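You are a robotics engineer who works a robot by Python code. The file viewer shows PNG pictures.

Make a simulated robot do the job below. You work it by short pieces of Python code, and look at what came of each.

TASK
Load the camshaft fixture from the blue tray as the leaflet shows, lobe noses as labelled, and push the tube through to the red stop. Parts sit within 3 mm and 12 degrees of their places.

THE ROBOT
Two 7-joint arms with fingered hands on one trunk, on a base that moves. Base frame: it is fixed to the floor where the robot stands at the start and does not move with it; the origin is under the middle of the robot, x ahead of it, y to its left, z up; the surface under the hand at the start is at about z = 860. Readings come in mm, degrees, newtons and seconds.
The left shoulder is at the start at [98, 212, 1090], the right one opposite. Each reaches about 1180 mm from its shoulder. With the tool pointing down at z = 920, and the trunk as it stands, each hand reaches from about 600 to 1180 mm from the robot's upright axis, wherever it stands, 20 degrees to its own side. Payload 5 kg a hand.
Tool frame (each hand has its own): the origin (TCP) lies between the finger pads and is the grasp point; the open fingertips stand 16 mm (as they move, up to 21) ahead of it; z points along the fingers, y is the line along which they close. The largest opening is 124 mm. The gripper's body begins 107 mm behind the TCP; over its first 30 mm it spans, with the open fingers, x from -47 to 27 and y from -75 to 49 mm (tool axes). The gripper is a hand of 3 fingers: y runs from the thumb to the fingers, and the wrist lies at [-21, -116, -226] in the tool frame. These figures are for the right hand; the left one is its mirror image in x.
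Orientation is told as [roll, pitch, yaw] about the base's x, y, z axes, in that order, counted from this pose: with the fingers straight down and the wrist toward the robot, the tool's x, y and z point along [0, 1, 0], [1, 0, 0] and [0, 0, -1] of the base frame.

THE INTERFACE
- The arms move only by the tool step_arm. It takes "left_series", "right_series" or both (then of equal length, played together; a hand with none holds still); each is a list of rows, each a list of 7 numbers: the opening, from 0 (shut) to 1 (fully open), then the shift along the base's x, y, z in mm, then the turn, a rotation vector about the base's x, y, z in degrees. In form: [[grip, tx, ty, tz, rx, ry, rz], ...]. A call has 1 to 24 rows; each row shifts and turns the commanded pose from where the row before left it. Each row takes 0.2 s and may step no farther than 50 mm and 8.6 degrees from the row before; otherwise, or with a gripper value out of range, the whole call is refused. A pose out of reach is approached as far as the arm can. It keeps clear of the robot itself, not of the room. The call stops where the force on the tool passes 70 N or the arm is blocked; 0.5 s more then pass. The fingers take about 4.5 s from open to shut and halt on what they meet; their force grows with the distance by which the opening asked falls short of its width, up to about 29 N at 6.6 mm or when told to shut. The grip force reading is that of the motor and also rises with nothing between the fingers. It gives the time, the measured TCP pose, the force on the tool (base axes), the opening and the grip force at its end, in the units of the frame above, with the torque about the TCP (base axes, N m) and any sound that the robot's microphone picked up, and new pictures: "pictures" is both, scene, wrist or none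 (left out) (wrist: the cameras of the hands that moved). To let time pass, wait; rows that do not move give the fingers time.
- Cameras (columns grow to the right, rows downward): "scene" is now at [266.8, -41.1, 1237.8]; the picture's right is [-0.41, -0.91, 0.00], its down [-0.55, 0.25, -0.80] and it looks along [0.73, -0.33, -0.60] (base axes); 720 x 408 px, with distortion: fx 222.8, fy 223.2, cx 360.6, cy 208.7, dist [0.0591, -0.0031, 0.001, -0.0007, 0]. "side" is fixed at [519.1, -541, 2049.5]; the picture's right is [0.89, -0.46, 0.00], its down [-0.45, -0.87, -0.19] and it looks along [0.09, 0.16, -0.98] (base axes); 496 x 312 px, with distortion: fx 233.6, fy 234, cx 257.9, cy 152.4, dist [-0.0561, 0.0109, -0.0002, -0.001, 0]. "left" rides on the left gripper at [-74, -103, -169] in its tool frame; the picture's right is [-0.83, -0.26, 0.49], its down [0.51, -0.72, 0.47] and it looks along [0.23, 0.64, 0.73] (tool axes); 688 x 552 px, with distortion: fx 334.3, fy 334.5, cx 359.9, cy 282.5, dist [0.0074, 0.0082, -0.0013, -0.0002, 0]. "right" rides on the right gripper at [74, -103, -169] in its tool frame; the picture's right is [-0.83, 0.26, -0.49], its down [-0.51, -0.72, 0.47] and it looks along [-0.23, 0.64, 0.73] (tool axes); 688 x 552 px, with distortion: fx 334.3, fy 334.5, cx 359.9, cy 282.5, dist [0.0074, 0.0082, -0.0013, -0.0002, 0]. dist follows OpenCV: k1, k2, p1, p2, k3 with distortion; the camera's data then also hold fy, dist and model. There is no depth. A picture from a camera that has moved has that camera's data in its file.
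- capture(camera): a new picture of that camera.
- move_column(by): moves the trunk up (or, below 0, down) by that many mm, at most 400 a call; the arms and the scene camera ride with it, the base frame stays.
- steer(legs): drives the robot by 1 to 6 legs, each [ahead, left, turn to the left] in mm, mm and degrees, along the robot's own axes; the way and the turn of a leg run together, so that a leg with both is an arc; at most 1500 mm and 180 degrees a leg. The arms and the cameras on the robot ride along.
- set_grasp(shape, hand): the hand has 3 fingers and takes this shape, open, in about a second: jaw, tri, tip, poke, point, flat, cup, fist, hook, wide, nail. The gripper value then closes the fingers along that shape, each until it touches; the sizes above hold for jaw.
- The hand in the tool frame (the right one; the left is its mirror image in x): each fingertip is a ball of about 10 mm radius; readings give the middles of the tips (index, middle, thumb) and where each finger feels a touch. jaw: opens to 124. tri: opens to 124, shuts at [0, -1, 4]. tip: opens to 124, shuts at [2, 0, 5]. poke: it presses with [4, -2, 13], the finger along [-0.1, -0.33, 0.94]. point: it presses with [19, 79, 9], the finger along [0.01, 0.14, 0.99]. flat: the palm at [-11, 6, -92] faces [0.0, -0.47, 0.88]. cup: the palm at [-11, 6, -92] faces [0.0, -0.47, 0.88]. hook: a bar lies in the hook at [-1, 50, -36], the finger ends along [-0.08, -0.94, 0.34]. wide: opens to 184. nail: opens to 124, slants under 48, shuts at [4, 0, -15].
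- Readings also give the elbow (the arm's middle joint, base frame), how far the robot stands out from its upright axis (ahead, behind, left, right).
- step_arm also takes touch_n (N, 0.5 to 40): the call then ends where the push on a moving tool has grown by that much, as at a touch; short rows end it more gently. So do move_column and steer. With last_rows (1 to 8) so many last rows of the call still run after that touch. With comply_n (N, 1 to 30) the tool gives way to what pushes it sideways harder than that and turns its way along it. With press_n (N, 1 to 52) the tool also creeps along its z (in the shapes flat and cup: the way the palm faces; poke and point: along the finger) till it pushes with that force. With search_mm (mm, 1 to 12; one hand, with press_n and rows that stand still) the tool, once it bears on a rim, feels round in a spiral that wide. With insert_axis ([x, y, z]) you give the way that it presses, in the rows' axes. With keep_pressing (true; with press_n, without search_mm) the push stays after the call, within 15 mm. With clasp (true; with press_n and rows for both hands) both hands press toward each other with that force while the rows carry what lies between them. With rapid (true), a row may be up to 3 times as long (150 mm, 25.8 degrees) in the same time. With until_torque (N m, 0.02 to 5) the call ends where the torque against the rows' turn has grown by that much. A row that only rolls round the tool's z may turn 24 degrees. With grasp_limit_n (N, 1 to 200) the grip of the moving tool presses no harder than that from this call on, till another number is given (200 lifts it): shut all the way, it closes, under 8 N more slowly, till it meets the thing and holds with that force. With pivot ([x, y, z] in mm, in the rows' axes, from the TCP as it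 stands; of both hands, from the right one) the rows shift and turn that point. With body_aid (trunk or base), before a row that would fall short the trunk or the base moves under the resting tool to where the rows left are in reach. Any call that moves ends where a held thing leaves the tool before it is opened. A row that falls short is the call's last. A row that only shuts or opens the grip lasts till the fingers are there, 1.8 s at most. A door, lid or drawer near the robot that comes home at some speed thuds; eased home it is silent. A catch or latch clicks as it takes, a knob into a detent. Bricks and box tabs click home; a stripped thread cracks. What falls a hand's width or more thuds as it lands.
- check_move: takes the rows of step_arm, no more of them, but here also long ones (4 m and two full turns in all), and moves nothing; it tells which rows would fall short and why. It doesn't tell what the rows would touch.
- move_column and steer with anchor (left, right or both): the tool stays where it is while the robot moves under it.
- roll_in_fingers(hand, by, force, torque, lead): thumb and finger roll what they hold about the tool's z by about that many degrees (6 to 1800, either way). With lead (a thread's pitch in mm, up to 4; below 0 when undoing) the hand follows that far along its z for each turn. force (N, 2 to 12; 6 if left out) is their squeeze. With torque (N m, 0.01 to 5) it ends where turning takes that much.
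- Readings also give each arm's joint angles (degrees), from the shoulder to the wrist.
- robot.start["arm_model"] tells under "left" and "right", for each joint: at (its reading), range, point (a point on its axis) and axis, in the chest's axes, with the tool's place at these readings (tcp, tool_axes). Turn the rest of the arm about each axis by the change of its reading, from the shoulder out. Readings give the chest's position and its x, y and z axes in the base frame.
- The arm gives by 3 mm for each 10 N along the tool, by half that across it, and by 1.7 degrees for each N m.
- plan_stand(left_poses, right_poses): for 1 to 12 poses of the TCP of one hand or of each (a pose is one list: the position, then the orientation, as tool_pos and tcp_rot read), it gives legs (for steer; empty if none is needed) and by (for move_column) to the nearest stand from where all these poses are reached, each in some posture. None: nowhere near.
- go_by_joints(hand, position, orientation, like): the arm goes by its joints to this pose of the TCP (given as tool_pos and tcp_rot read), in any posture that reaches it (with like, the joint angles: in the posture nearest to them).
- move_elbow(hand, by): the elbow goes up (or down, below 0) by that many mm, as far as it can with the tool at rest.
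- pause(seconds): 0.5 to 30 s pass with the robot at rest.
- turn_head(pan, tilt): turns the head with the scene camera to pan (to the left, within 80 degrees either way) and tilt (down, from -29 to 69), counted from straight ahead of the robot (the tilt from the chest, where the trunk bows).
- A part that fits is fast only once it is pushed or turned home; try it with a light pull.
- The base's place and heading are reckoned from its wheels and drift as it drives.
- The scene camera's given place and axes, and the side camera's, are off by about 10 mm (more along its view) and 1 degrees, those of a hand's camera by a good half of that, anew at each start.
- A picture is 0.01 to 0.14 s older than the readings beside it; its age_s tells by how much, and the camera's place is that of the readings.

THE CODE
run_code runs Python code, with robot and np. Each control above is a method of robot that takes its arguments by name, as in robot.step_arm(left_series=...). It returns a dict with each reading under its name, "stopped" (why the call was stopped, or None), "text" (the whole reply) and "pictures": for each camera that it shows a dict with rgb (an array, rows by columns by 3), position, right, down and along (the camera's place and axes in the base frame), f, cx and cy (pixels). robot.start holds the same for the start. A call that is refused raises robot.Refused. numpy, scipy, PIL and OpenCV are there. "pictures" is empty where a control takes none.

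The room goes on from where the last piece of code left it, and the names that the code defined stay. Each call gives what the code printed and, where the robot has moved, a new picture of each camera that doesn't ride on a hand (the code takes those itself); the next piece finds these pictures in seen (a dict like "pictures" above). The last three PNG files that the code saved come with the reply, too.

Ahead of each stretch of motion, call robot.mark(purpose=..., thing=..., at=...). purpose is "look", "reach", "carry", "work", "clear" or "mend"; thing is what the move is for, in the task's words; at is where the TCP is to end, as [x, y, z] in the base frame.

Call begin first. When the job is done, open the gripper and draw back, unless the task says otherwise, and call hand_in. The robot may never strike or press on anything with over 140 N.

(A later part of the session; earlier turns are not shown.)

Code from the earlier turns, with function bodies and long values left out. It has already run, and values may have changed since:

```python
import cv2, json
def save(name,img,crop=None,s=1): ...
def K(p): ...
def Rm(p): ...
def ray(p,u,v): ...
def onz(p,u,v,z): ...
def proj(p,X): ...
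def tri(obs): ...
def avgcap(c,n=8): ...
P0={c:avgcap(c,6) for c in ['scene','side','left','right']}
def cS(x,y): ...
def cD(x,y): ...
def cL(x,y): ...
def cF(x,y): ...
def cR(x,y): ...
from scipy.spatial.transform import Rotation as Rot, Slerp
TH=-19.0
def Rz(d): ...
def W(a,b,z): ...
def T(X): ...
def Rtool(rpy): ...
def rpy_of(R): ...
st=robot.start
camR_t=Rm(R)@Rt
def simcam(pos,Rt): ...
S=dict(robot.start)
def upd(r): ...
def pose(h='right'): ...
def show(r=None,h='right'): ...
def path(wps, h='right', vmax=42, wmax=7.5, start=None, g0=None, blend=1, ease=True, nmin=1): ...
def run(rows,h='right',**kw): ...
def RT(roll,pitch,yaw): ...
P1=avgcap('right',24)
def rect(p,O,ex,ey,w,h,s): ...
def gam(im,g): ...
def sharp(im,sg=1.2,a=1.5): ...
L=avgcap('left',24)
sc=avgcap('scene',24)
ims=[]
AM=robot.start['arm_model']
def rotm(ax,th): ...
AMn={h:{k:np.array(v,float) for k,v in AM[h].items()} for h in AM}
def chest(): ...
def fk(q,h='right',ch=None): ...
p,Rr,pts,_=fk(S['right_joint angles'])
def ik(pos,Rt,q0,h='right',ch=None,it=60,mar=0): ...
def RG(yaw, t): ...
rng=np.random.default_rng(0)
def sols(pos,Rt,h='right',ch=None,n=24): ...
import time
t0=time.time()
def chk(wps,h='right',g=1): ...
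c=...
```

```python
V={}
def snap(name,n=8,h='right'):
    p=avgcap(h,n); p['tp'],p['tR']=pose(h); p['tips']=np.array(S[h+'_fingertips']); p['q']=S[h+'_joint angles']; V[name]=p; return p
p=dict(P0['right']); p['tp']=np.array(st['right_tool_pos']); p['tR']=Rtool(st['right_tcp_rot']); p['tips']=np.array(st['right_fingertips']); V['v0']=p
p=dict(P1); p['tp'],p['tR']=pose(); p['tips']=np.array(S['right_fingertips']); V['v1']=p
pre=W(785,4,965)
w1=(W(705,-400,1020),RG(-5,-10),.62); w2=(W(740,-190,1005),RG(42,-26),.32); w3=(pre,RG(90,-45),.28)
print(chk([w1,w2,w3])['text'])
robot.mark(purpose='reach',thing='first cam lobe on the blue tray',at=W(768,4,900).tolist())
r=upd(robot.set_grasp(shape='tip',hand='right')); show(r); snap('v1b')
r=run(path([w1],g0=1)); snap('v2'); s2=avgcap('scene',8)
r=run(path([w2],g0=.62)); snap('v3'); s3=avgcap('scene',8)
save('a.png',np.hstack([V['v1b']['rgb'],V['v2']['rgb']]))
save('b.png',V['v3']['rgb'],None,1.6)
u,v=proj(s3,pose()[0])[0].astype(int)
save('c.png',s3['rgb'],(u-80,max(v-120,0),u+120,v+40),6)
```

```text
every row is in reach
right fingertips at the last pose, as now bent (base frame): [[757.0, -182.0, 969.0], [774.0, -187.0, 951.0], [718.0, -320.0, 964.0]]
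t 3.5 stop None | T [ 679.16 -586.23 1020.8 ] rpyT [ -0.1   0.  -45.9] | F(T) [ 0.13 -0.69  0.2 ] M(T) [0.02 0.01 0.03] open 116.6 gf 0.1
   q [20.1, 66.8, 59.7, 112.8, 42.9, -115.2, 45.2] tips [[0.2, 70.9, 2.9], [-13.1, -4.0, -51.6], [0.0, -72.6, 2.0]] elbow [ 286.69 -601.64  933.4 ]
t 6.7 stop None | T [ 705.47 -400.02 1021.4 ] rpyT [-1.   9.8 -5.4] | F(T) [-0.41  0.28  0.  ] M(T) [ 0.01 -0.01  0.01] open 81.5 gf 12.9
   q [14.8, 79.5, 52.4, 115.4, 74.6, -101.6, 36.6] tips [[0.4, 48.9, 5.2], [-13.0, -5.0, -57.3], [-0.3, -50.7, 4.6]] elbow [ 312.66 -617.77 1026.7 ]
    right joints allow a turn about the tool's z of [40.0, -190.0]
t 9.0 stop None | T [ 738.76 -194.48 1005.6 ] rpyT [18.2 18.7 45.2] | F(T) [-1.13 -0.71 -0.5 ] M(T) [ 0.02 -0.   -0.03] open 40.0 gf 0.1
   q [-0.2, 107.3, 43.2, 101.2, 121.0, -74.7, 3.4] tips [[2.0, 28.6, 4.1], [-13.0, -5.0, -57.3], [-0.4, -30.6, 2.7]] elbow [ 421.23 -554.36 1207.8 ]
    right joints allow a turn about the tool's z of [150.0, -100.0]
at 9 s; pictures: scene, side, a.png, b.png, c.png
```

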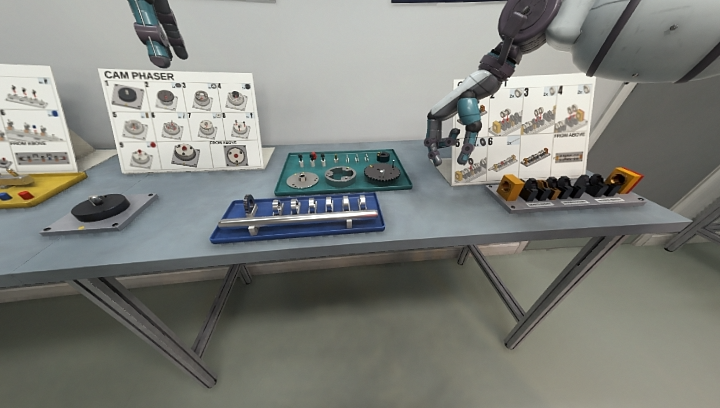

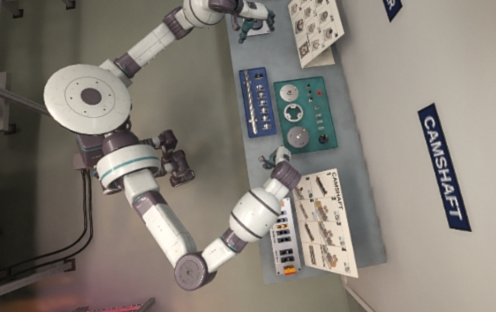

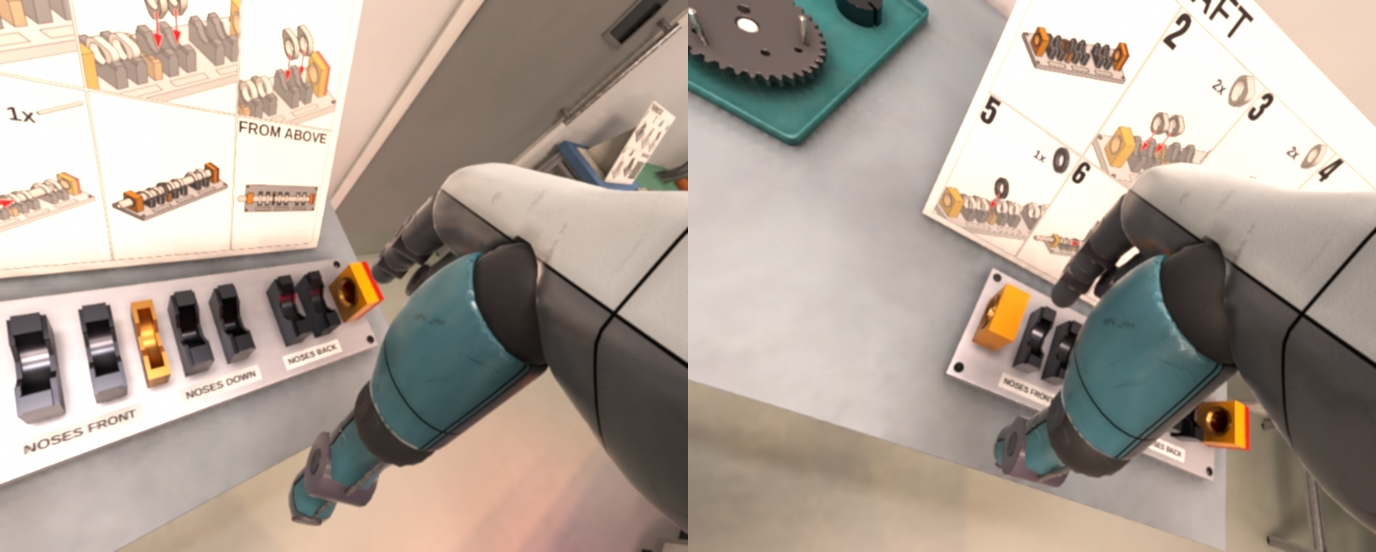

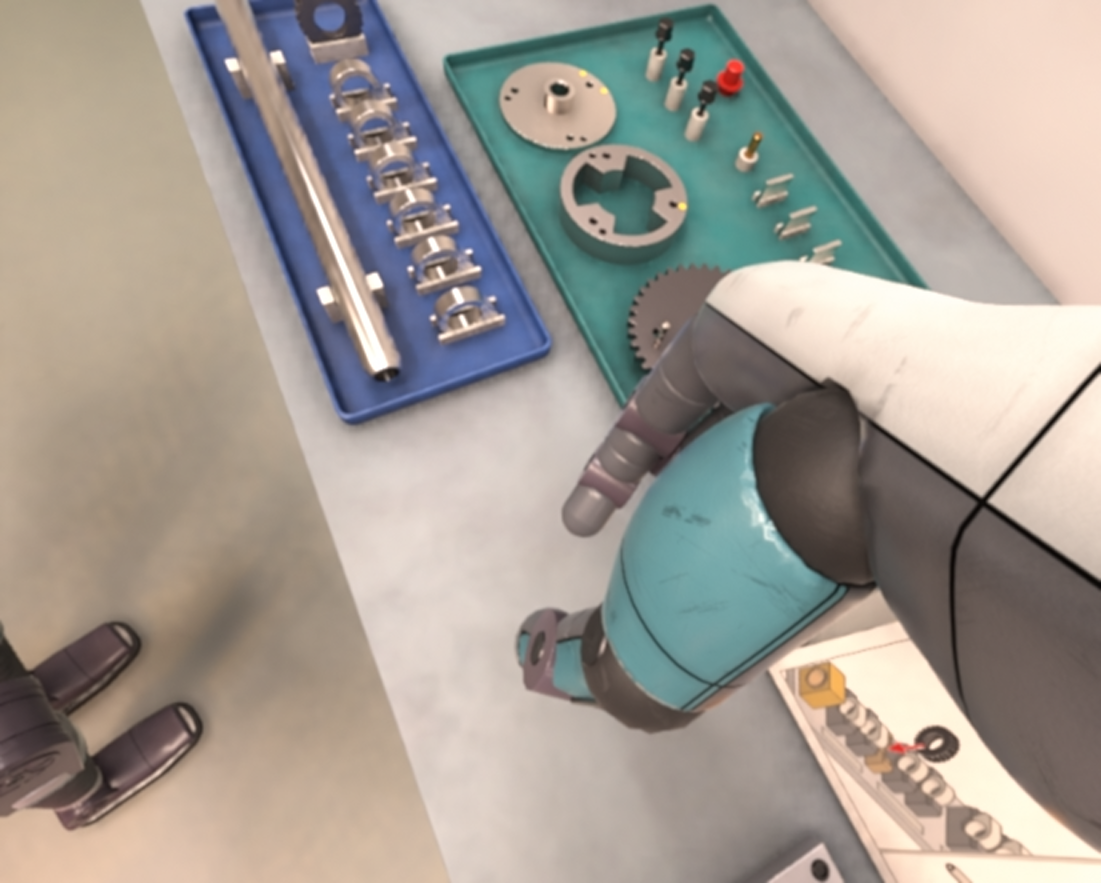

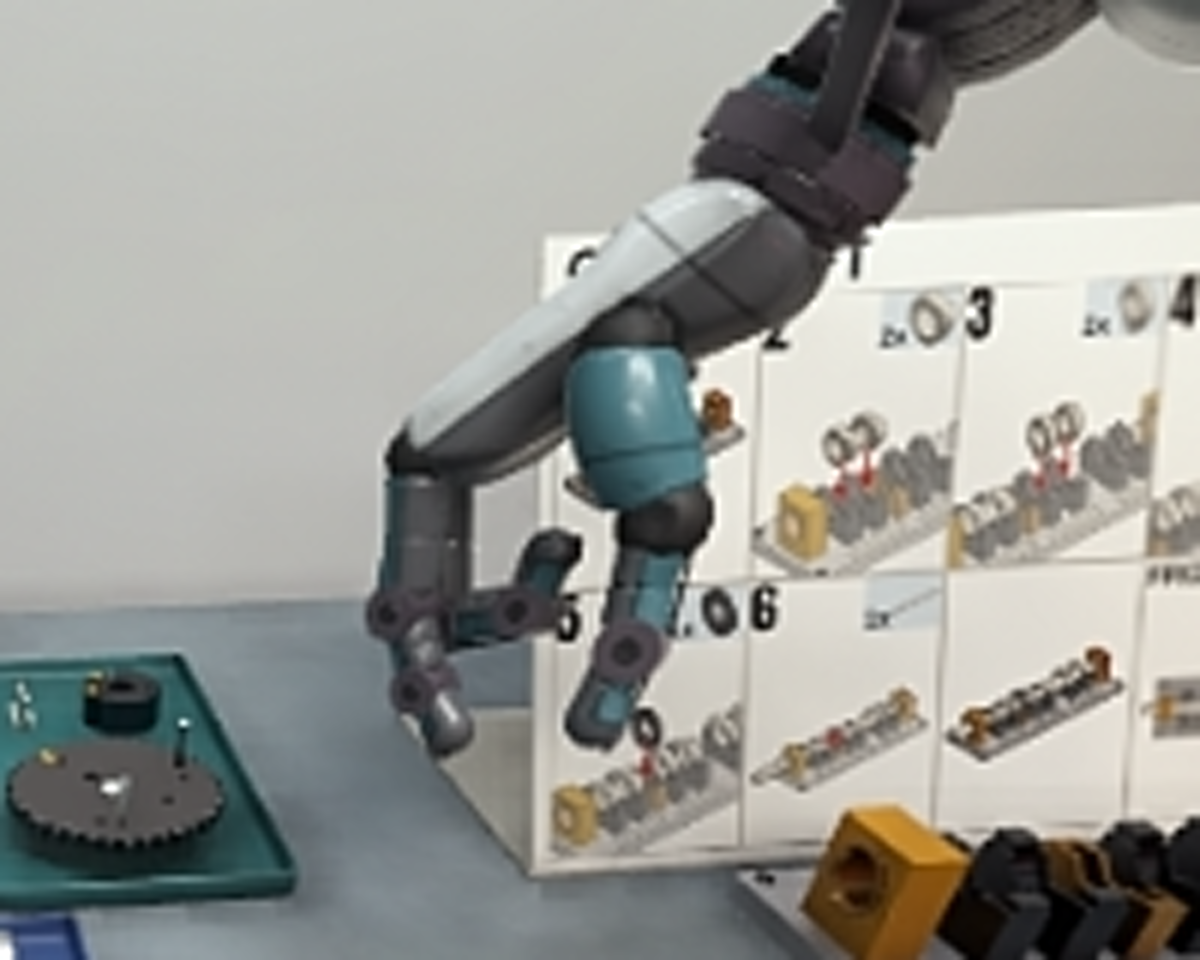

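```python
for k,p in V.items():
    print(k,p['tR'].T@(p['position']-p['tp']),Rot.from_matrix((Rm(p)@p['tR'])@camR_t.T).as_rotvec(degrees=True))
print(Rot.from_matrix(pose()[1]@RG(42,-26).T).as_rotvec(degrees=True))
def blob(p,u,v,kind='dark',r=6):
    for it in range(3):
        x0,y0=int(round(u)),int(round(v)); 
        im=cv2.getRectSubPix(p['rgb'],(2*r+1,2*r+1),(float(x0),float(y0))).astype(float)
        g={'dark':-im.mean(2),'light':im.mean(2),'yel':im[...,1]-im[...,2]}[kind]
        yy,xx=np.mgrid[-r:r+1,-r:r+1]; rr=np.hypot(xx,yy)
        bg=np.median(g[(rr>r-1)&(rr<=r+.3)]); w=np.clip((g-bg)/(g[rr<r-1].max()-bg)-.3,0,.35)*(rr<r)
        u,v=x0+(w*xx).sum()/w.sum(),y0+(w*yy).sum()/w.sum()
    return u,v
OBS={}
def add(name,view,u,v,kind=None,r=6):
    if kind: u,v=blob(V[view],u,v,kind,r)
    OBS[(name,view)]=(u,v)
def sheet(keys,fn='a.png',r=12,s=8,nc=7):
    t=[]
    for k in keys:
        u,v=OBS[k]; M=np.array([[1/s,0,u-r],[0,1/s,v-r]])
        im=cv2.warpAffine(V[k[1]]['rgb'],M,(2*r*s,2*r*s),flags=cv2.INTER_CUBIC|cv2.WARP_INVERSE_MAP)
        cv2.drawMarker(im,(r*s,r*s),(0,255,0),cv2.MARKER_CROSS,14,1); cv2.putText(im,'%s %s'%k,(2,14),0,.5,(255,0,0),2); im[0]=0;im[:,0]=0; t.append(im)
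    while len(t)%nc: t.append(t[0]*0)
    save(fn,np.vstack([np.hstack(t[i:i+nc]) for i in range(0,len(t),nc)]))
for a in [('NL','v0',232,523,'dark',8),('FL','v0',291,448,'dark',6),('NR','v1',370,339,'dark',6),('FR','v1',336,264,'dark',5),('NL','v2',271,367,'dark',8),('FL','v2',310,277,'dark',6),('NR','v2',521,471,'dark',6),('FL','v3',512,543,'dark',9),
 ('y1','v0',101.5,120,'yel',5),('y2','v0',118,130,'yel',5),('y3','v0',178,191,'yel',5),('y1','v3',364.5,46,'yel',5),('y2','v3',377.5,57,'yel',5),('y3','v3',426.5,128.5,'yel',5),
 ('sp','v0',203.5,248.5,'light',8),('sp','v2',59,24,'light',14),('lf','v0',256.5,381),('lf','v2',235,212),('lf','v3',480,418),
 ('r6n','v0',38.5,273.5,'light',3),('r6f','v0',80,256,'light',3),('r6n','v3',277,210.5,'light',3),('r6f','v3',313,198,'light',3),
 ('l6n','v0',29.5,263,'light',4),('l6f','v0',71,247,'light',4),('l6n','v3',271,199,'light',4),('l6f','v3',307.5,187.5,'light',4)]: add(*a)
sheet(sorted(OBS))
save('b.png',sharp(V['v3']['rgb'],1,.8),(190,60,350,270),6)
save('c.png',sharp(gam(V['v2']['rgb'],.7),1,.8),(250,255,420,420),7)
```

```text
v0 [  73.8  -103.69 -168.32] [-0. -0.  0.]
v1 [  74.45 -102.66 -168.86] [ 0.09 -0.    0.04]
v1b [  74.43 -102.48 -169.03] [0.13 0.03 0.03]
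v2 [  73.92 -102.97 -167.51] [0.08 0.04 0.2 ]
v3 [  73.89 -100.83 -167.93] [0.29 0.08 0.04]
[ 0.24 -0.23  0.11]
at 9 s; pictures: a.png, b.png, c.png
```

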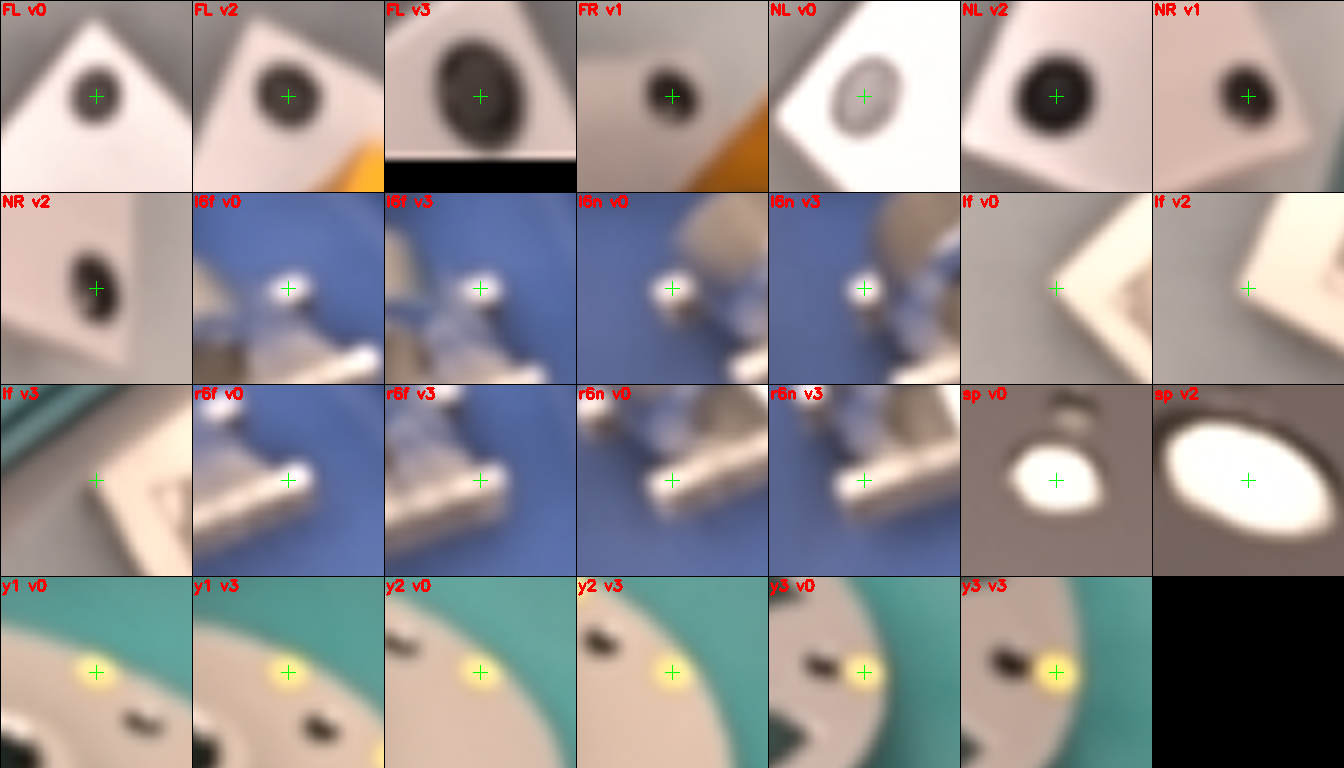

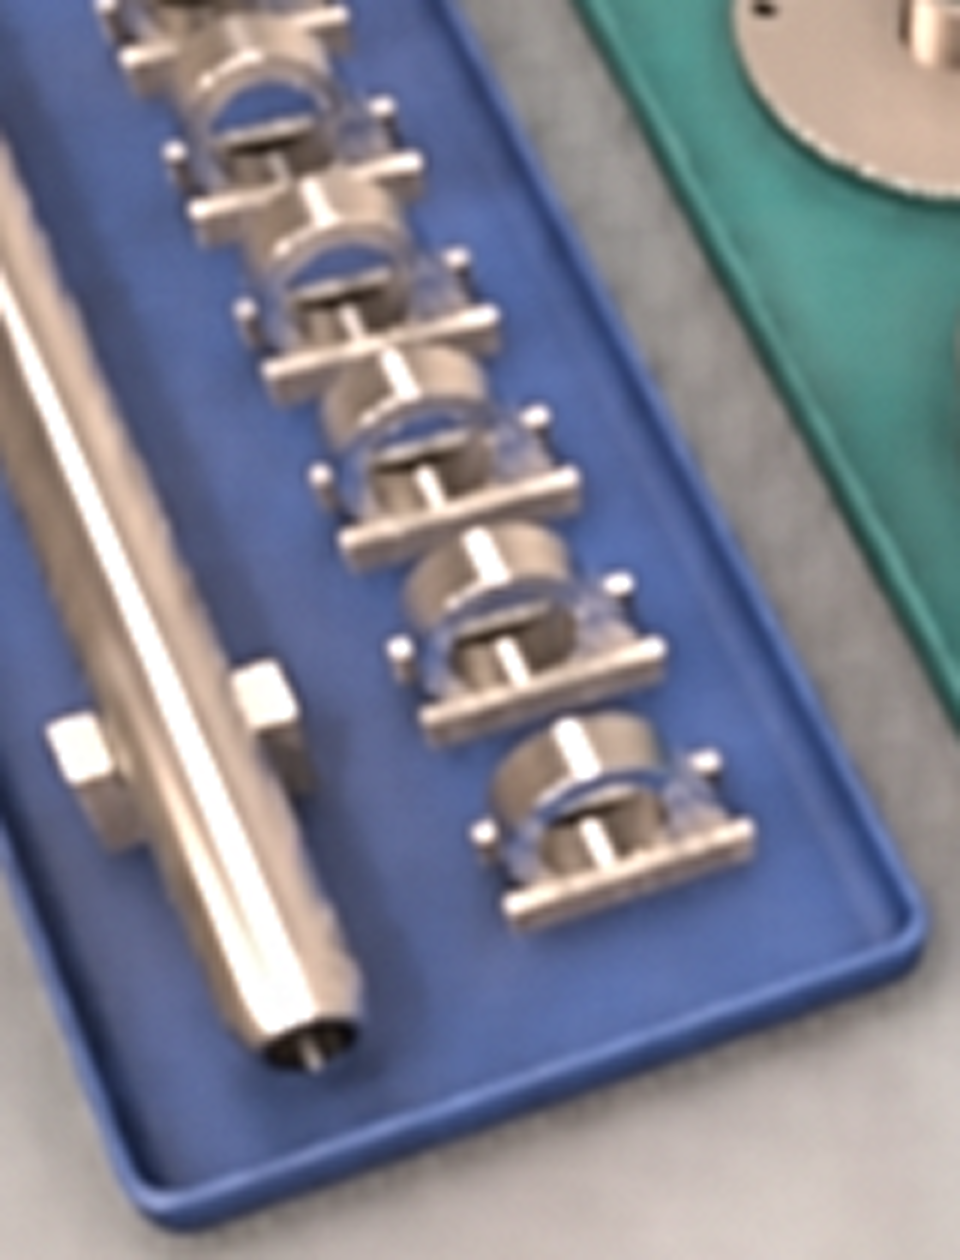

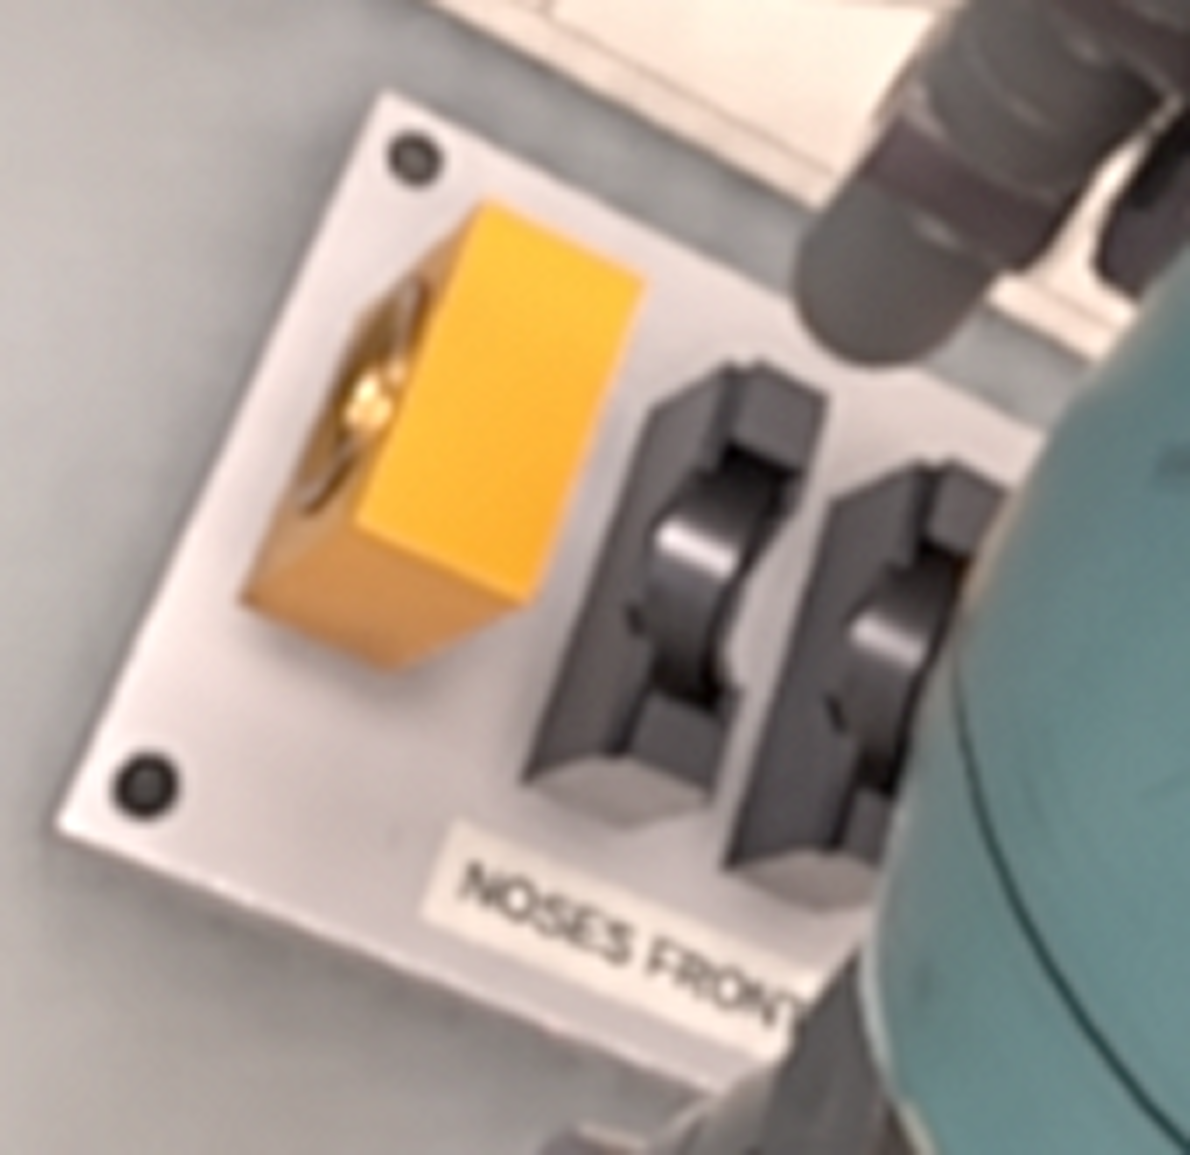

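```python
from scipy.optimize import least_squares
camP=np.array([74.1,-103.0,-168.7]); camR=Rot.from_rotvec([.07,.01,.03],degrees=True).as_matrix()@Rot.from_matrix(camR_t).as_matrix()
def Ro(p): return Rot.from_matrix(Rm(p)).as_matrix()
def toolfromcam(p):
    Rt=Ro(p).T@camR; return p['position']-Rt@camP,Rt
HE=np.zeros(6); DV={}
def cam(p,he=None,dv=None):
    if isinstance(p,str): dv=DV.get(p) if dv is None else dv; p=V[p]
    he=HE if he is None else he
    tp,Rt=toolfromcam(p)
    if dv is not None: tp=tp+dv[:3]; Rt=Rot.from_rotvec(dv[3:],degrees=True).as_matrix()@Rt
    q=dict(p); M=camR@Rot.from_rotvec(he[3:],degrees=True).as_matrix()@Rt.T
    q['right'],q['down'],q['along']=M; q['position']=tp+Rt@(camP+he[:3]); q['tp'],q['tR']=tp,Rt; return q
PT={}; TIP={}
def BA(verbose=True,sp=.4,sr=.1):
    global HE
    names=sorted({k[0] for k in OBS if sum(j[0]==k[0] for j in OBS)>1}); views=sorted({k[1] for k in OBS})
    X0=[tri([(cam(v),*OBS[(n,v)]) for v in views if (n,v) in OBS])[0] for n in names]
    nv=len(views)
    def res(x,out=False):
        he=x[:6];dv=x[6:6+6*nv].reshape(-1,6);X=x[6+6*nv:].reshape(-1,3); r=[he[:3]/5,he[3:]/.6,dv[:,:3].ravel()/sp,dv[:,3:].ravel()/sr]
        for i,v in enumerate(views):
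            c=cam(V[v],he,dv[i]); ids=[j for j,n in enumerate(names) if (n,v) in OBS]
            e=proj(c,X[ids])-np.array([OBS[(names[j],v)] for j in ids]); r.append(e.ravel()/.4)
            if out: print(v,dv[i],'rms',np.sqrt((e**2).mean()).round(2),[names[ids[j]] for j in range(len(ids)) if abs(e[j]).max()>.8])
            if v in TIP:
                e=proj(c,c['tp']+c['tR']@c['tips'][0])[0]-TIP[v]; r.append(e/1.0)
                if out: print('  tip',e)
        return np.concatenate(r)
    s=least_squares(res,np.r_[HE,np.zeros(6*nv),np.ravel(X0)],loss='soft_l1')
    HE=s.x[:6]; sd_=np.sqrt(np.diag(np.linalg.inv(s.jac.T@s.jac)))
    for i,v in enumerate(views): DV[v]=s.x[6+6*i:12+6*i]
    res(s.x,True); print('HE',HE,sd_[:6])
    for j,n in enumerate(names):
        PT[n]=T(s.x[6+6*nv+3*j:][:3])
        if verbose: print(n,PT[n],sd_[6+6*nv+3*j:][:3])
for k in [('r6n','v0'),('r6f','v0'),('r6n','v3'),('r6f','v3')]:
    d={'r6nv0':(-1,.4),'r6fv0':(1.1,-.4),'r6nv3':(-1.9,.6),'r6fv3':(1.3,-.3)}[k[0]+k[1]]; OBS[k]=tuple(np.add(OBS[k],d))
BA()
ims=[]
for v in ['v1b','v2','v3']:
    c=cam(v); im=cv2.resize(c['rgb'][240:460,290:420],None,fx=4,fy=4,interpolation=cv2.INTER_CUBIC)
    for t in c['tips'][[0,2]]:
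        X=c['tp']+c['tR']@t; u=proj(c,X)[0]; rr=10*334/((X-c['position'])@c['along']); print(v,u)
        cv2.circle(im,tuple(((u-[290,240]+.5)*4-.5).round().astype(int).tolist()),int(rr*4),(0,255,0),1)
    ims.append(im)
save('a.png',np.hstack(ims))
```

```text
v0 [ 0.01 -0.21  0.02 -0.06 -0.01  0.02] rms 0.28 ['lf']
v1 [-0.03  0.01 -0.    0.    0.   -0.  ] rms 0.02 []
v2 [ 0.07  0.09  0.06  0.03 -0.03  0.01] rms 0.31 []
v3 [-0.05  0.09 -0.08  0.    0.02 -0.02] rms 0.15 []
HE [-7.59  6.75  4.03  0.36  0.46  0.47] [3.73 2.28 4.31 0.4  0.3  0.52]
FL [ 812.84 -381.58  874.32] [2.24 4.41 7.79]
NL [ 709.14 -379.96  881.22] [ 2.14  4.88 13.77]
NR [ 710.3  -721.38  868.87] [3.36 6.46 9.59]
l6f [792.34  14.84 873.56] [ 6.2   6.61 13.34]
l6n [747.89  13.97 874.93] [ 4.52  5.29 10.4 ]
lf [ 839.14 -284.46  881.06] [2.53 4.12 7.71]
r6f [792.93  -1.85 873.57] [ 6.84  7.26 15.32]
r6n [747.32  -2.6  875.07] [ 4.47  5.41 10.92]
sp [920.23 -76.99 889.47] [4.93 4.75 5.37]
y1 [960.62 205.71 872.54] [ 9.52  6.88 11.59]
y2 [970.65 183.32 870.61] [ 9.5   6.74 11.68]
y3 [961.81  33.12 885.54] [ 7.64  5.47 10.9 ]
v1b [380.39 274.26]
v1b [310.74 495.05]
v2 [371.27 297.84]
v2 [324.99 445.84]
v3 [362.63 319.  ]
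v3 [339.1  406.79]
at 9 s; pictures: a.png
```

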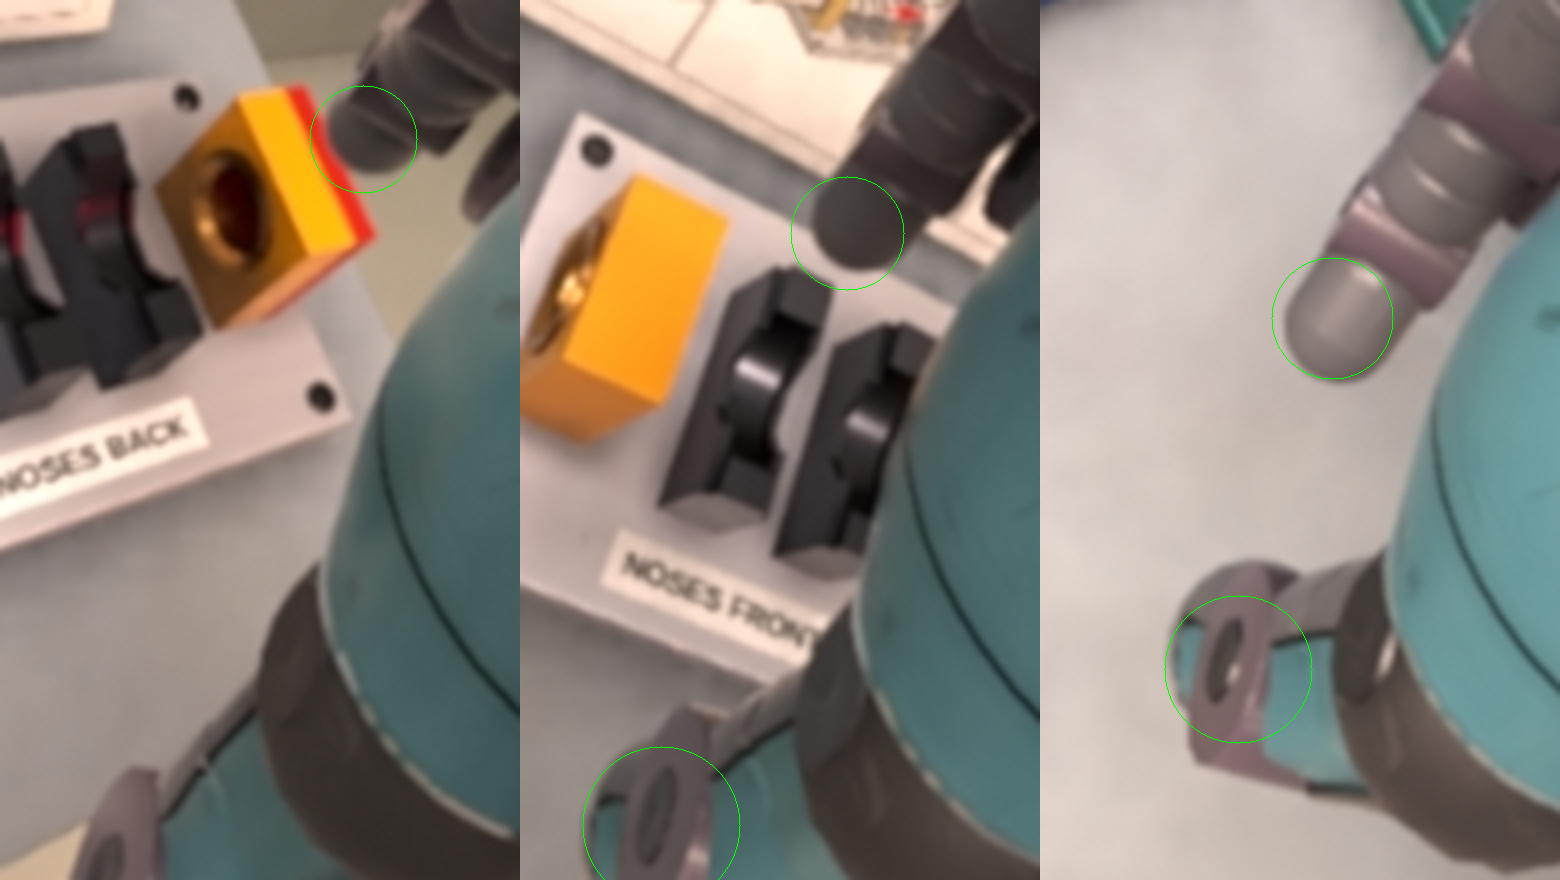

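```python
for v in V: print(v,T(toolfromcam(V[v])[0]),T(V[v]['tp']))
def rest():
    p=robot.capture(camera='right')['pictures']['right']; return toolfromcam(p)
def angs(Rr,Rt): return T(Rot.from_matrix(Rr@Rt.T).as_rotvec(degrees=True))
pre=W(822,6,950)
rows=path([(pre,RG(90,-45),.26)],start=rest())
print(robot.check_move(right_series=rows)['text'])
r=run(rows); print(r['text'])
snap('v4'); p,Rr=rest(); print(T(p),angs(Rr,RG(90,-45)))
save('a.png',V['v4']['rgb'],None,2)
```

```text
v0 [ 772.54 -311.24 1202.11] [ 772.93 -310.9  1202.4 ]
v1 [ 679.51 -586.45 1020.95] [ 679.13 -586.45 1020.8 ]
v1b [ 679.57 -586.26 1021.03] [ 679.16 -586.23 1020.8 ]
v2 [ 705.25 -400.22 1020.23] [ 705.47 -400.02 1021.4 ]
v3 [ 739.43 -193.79 1004.  ] [ 738.76 -194.48 1005.6 ]
every row is in reach
right fingertips at the last pose, as now bent (base frame): [[784.0, -232.0, 948.0], [825.0, -279.0, 982.0], [767.0, -288.0, 949.0]]
t 11.1 stop None | T [821.84   7.79 950.5 ] rpyT [44.9  0.1 90. ] | F(T) [-0.03 -0.22 -0.1 ] M(T) [ 0.01 -0.01  0.01] open 33.6 gf 0.0
   q [-47.5, 137.3, 77.5, 59.2, 153.0, -94.4, -39.6] tips [[0.8, 26.0, 4.6], [-13.0, -5.0, -57.3], [0.2, -27.8, 2.8]] elbow [ 613.46 -327.84 1124.2 ]
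    right joints allow a turn about the tool's z of [130.0, -30.0]
clock: 11.1
left_tool_pos: [825.3, 52.7, 1195.9]
left_tcp_rot: [-0.1, 0.0, 0.0]
left_wrist_force: [0.4, 0.3, 0.2]
left_ft_torque: [0.03, -0.02, 0.0]
left_opening: 123.4
left_grasp_force: 0.1
left_shape: jaw
left_fingertips: [[-9.2, 70.2, 3.9], [16.0, 71.6, 4.8], [-0.3, -71.8, 2.1]]
left_joint angles: [124.1, 18.8, -42.6, 88.9, 48.3, -115.1, 44.5]
left_elbow: [554.6, 341.7, 1103.9]
right_tool_pos: [779.6, -260.2, 950.5]
right_tcp_rot: [44.9, 0.1, 71.0]
right_wrist_force: [-0.1, -0.2, -0.1]
right_ft_torque: [0.01, -0.01, 0.01]
right_opening: 33.6
right_grasp_force: 0.0
right_shape: tip
right_fingertips: [[0.8, 26.0, 4.6], [-13.0, -5.0, -57.3], [0.2, -27.8, 2.8]]
right_joint angles: [-47.5, 137.3, 77.5, 59.2, 153.0, -94.4, -39.6]
right_elbow: [473.3, -509.7, 1124.2]
right joints allow a turn about the tool's z of: [130.0, -30.0]
trunk travel left (down, up): [-279.0, 285.0]
robot x, y, heading: [-1.7, 0.9, 0.2]
stands out: [959.0, 296.0, 436.0, 594.0]
chest position: [81.3, -0.4, 1102.7]
chest axes: [[0.8093, -0.0001, -0.5873], [0.0002, 1.0, 0.0002], [0.5873, -0.0003, 0.8093]]
head pan, tilt: [-24.5, 37.1]
[822.28   8.22 951.11] [-0.05 -0.18  0.14]
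at 11 s; pictures: scene, side, a.png
```

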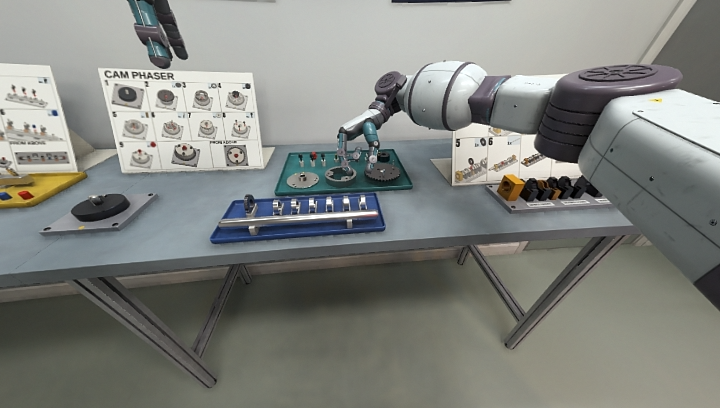

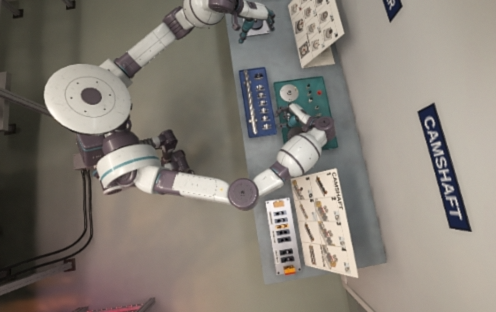

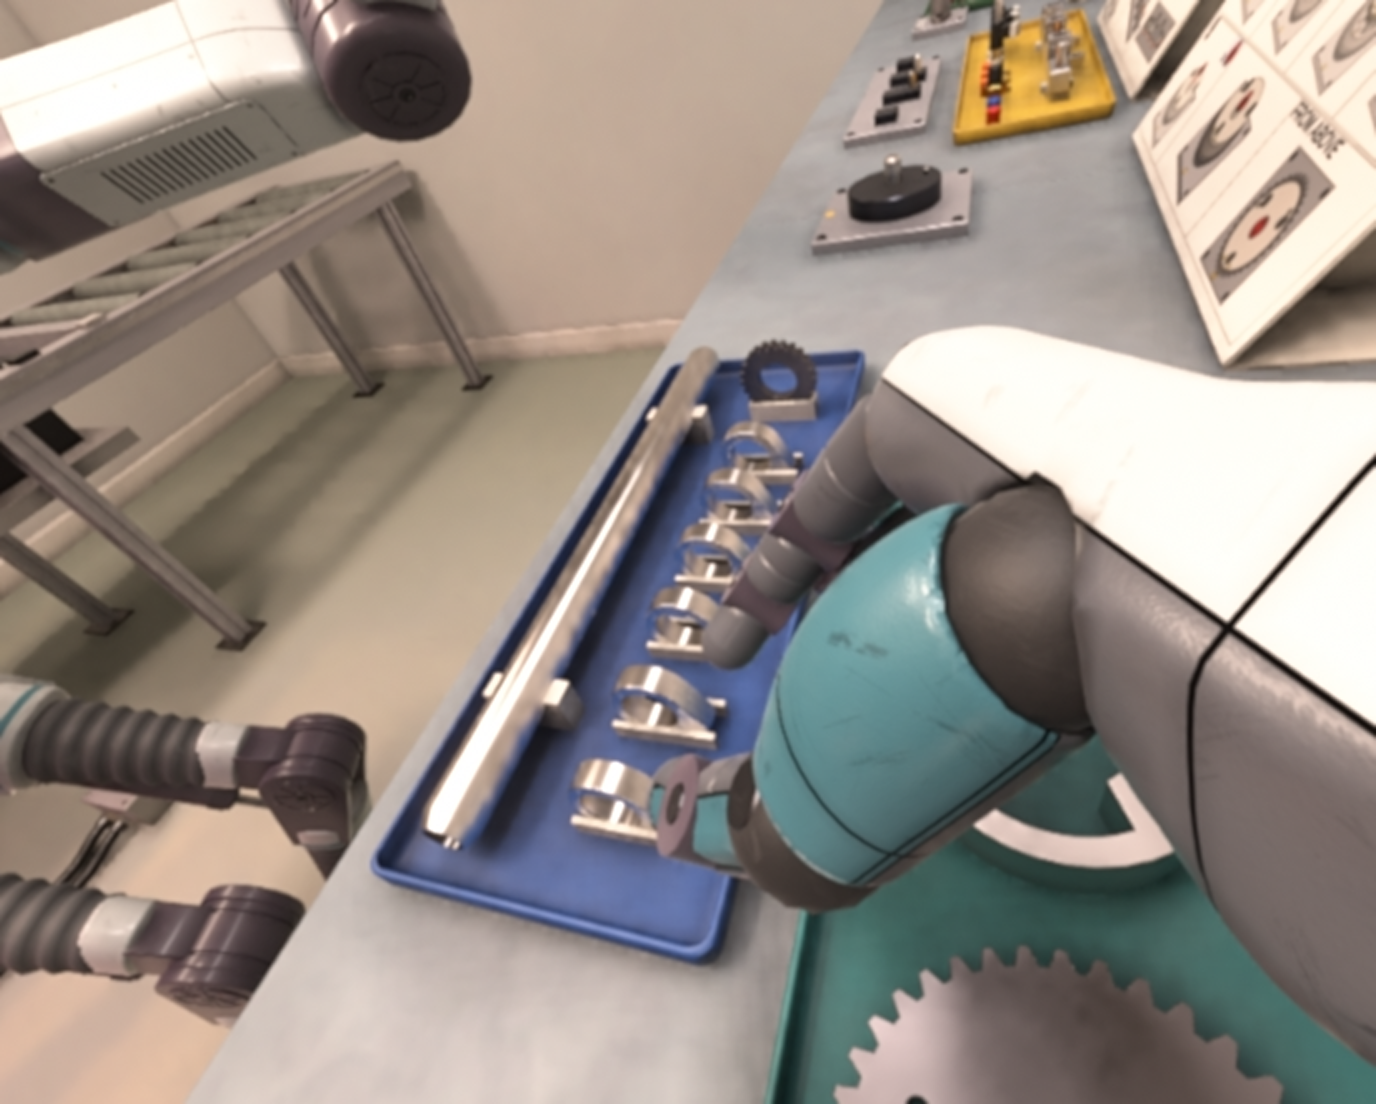

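```python
def grid(p,crop,s,g=1,sh=.8,step=10,draw=None):
    if isinstance(p,str): p=cam(p)
    im=sharp(gam(p['rgb'],g),1,sh)[crop[1]:crop[3],crop[0]:crop[2]]
    im=cv2.resize(im,None,fx=s,fy=s,interpolation=cv2.INTER_CUBIC)
    if draw:
        for pts,col in draw:
            u=(proj(p,pts)-crop[:2]+.5)*s-.5
            if len(u)==1: cv2.drawMarker(im,tuple(u[0].round().astype(int).tolist()),col,cv2.MARKER_CROSS,10,1)
            else: cv2.polylines(im,[(u*16).round().astype(np.int32)],False,col,1,cv2.LINE_AA,4)
    return im
def px(crop,s): return lambda x,y:(crop[0]+(x+.5)/s-.5,crop[1]+(y+.5)/s-.5)
save('a.png',grid('v4',(200,280,380,440),7,1.3))
save('b.png',grid('v4',(310,160,440,300),8,1.3))
save('c.png',grid('v3',(110,0,290,130),7,1.3))
```

```text
at 11 s; pictures: a.png, b.png, c.png
```

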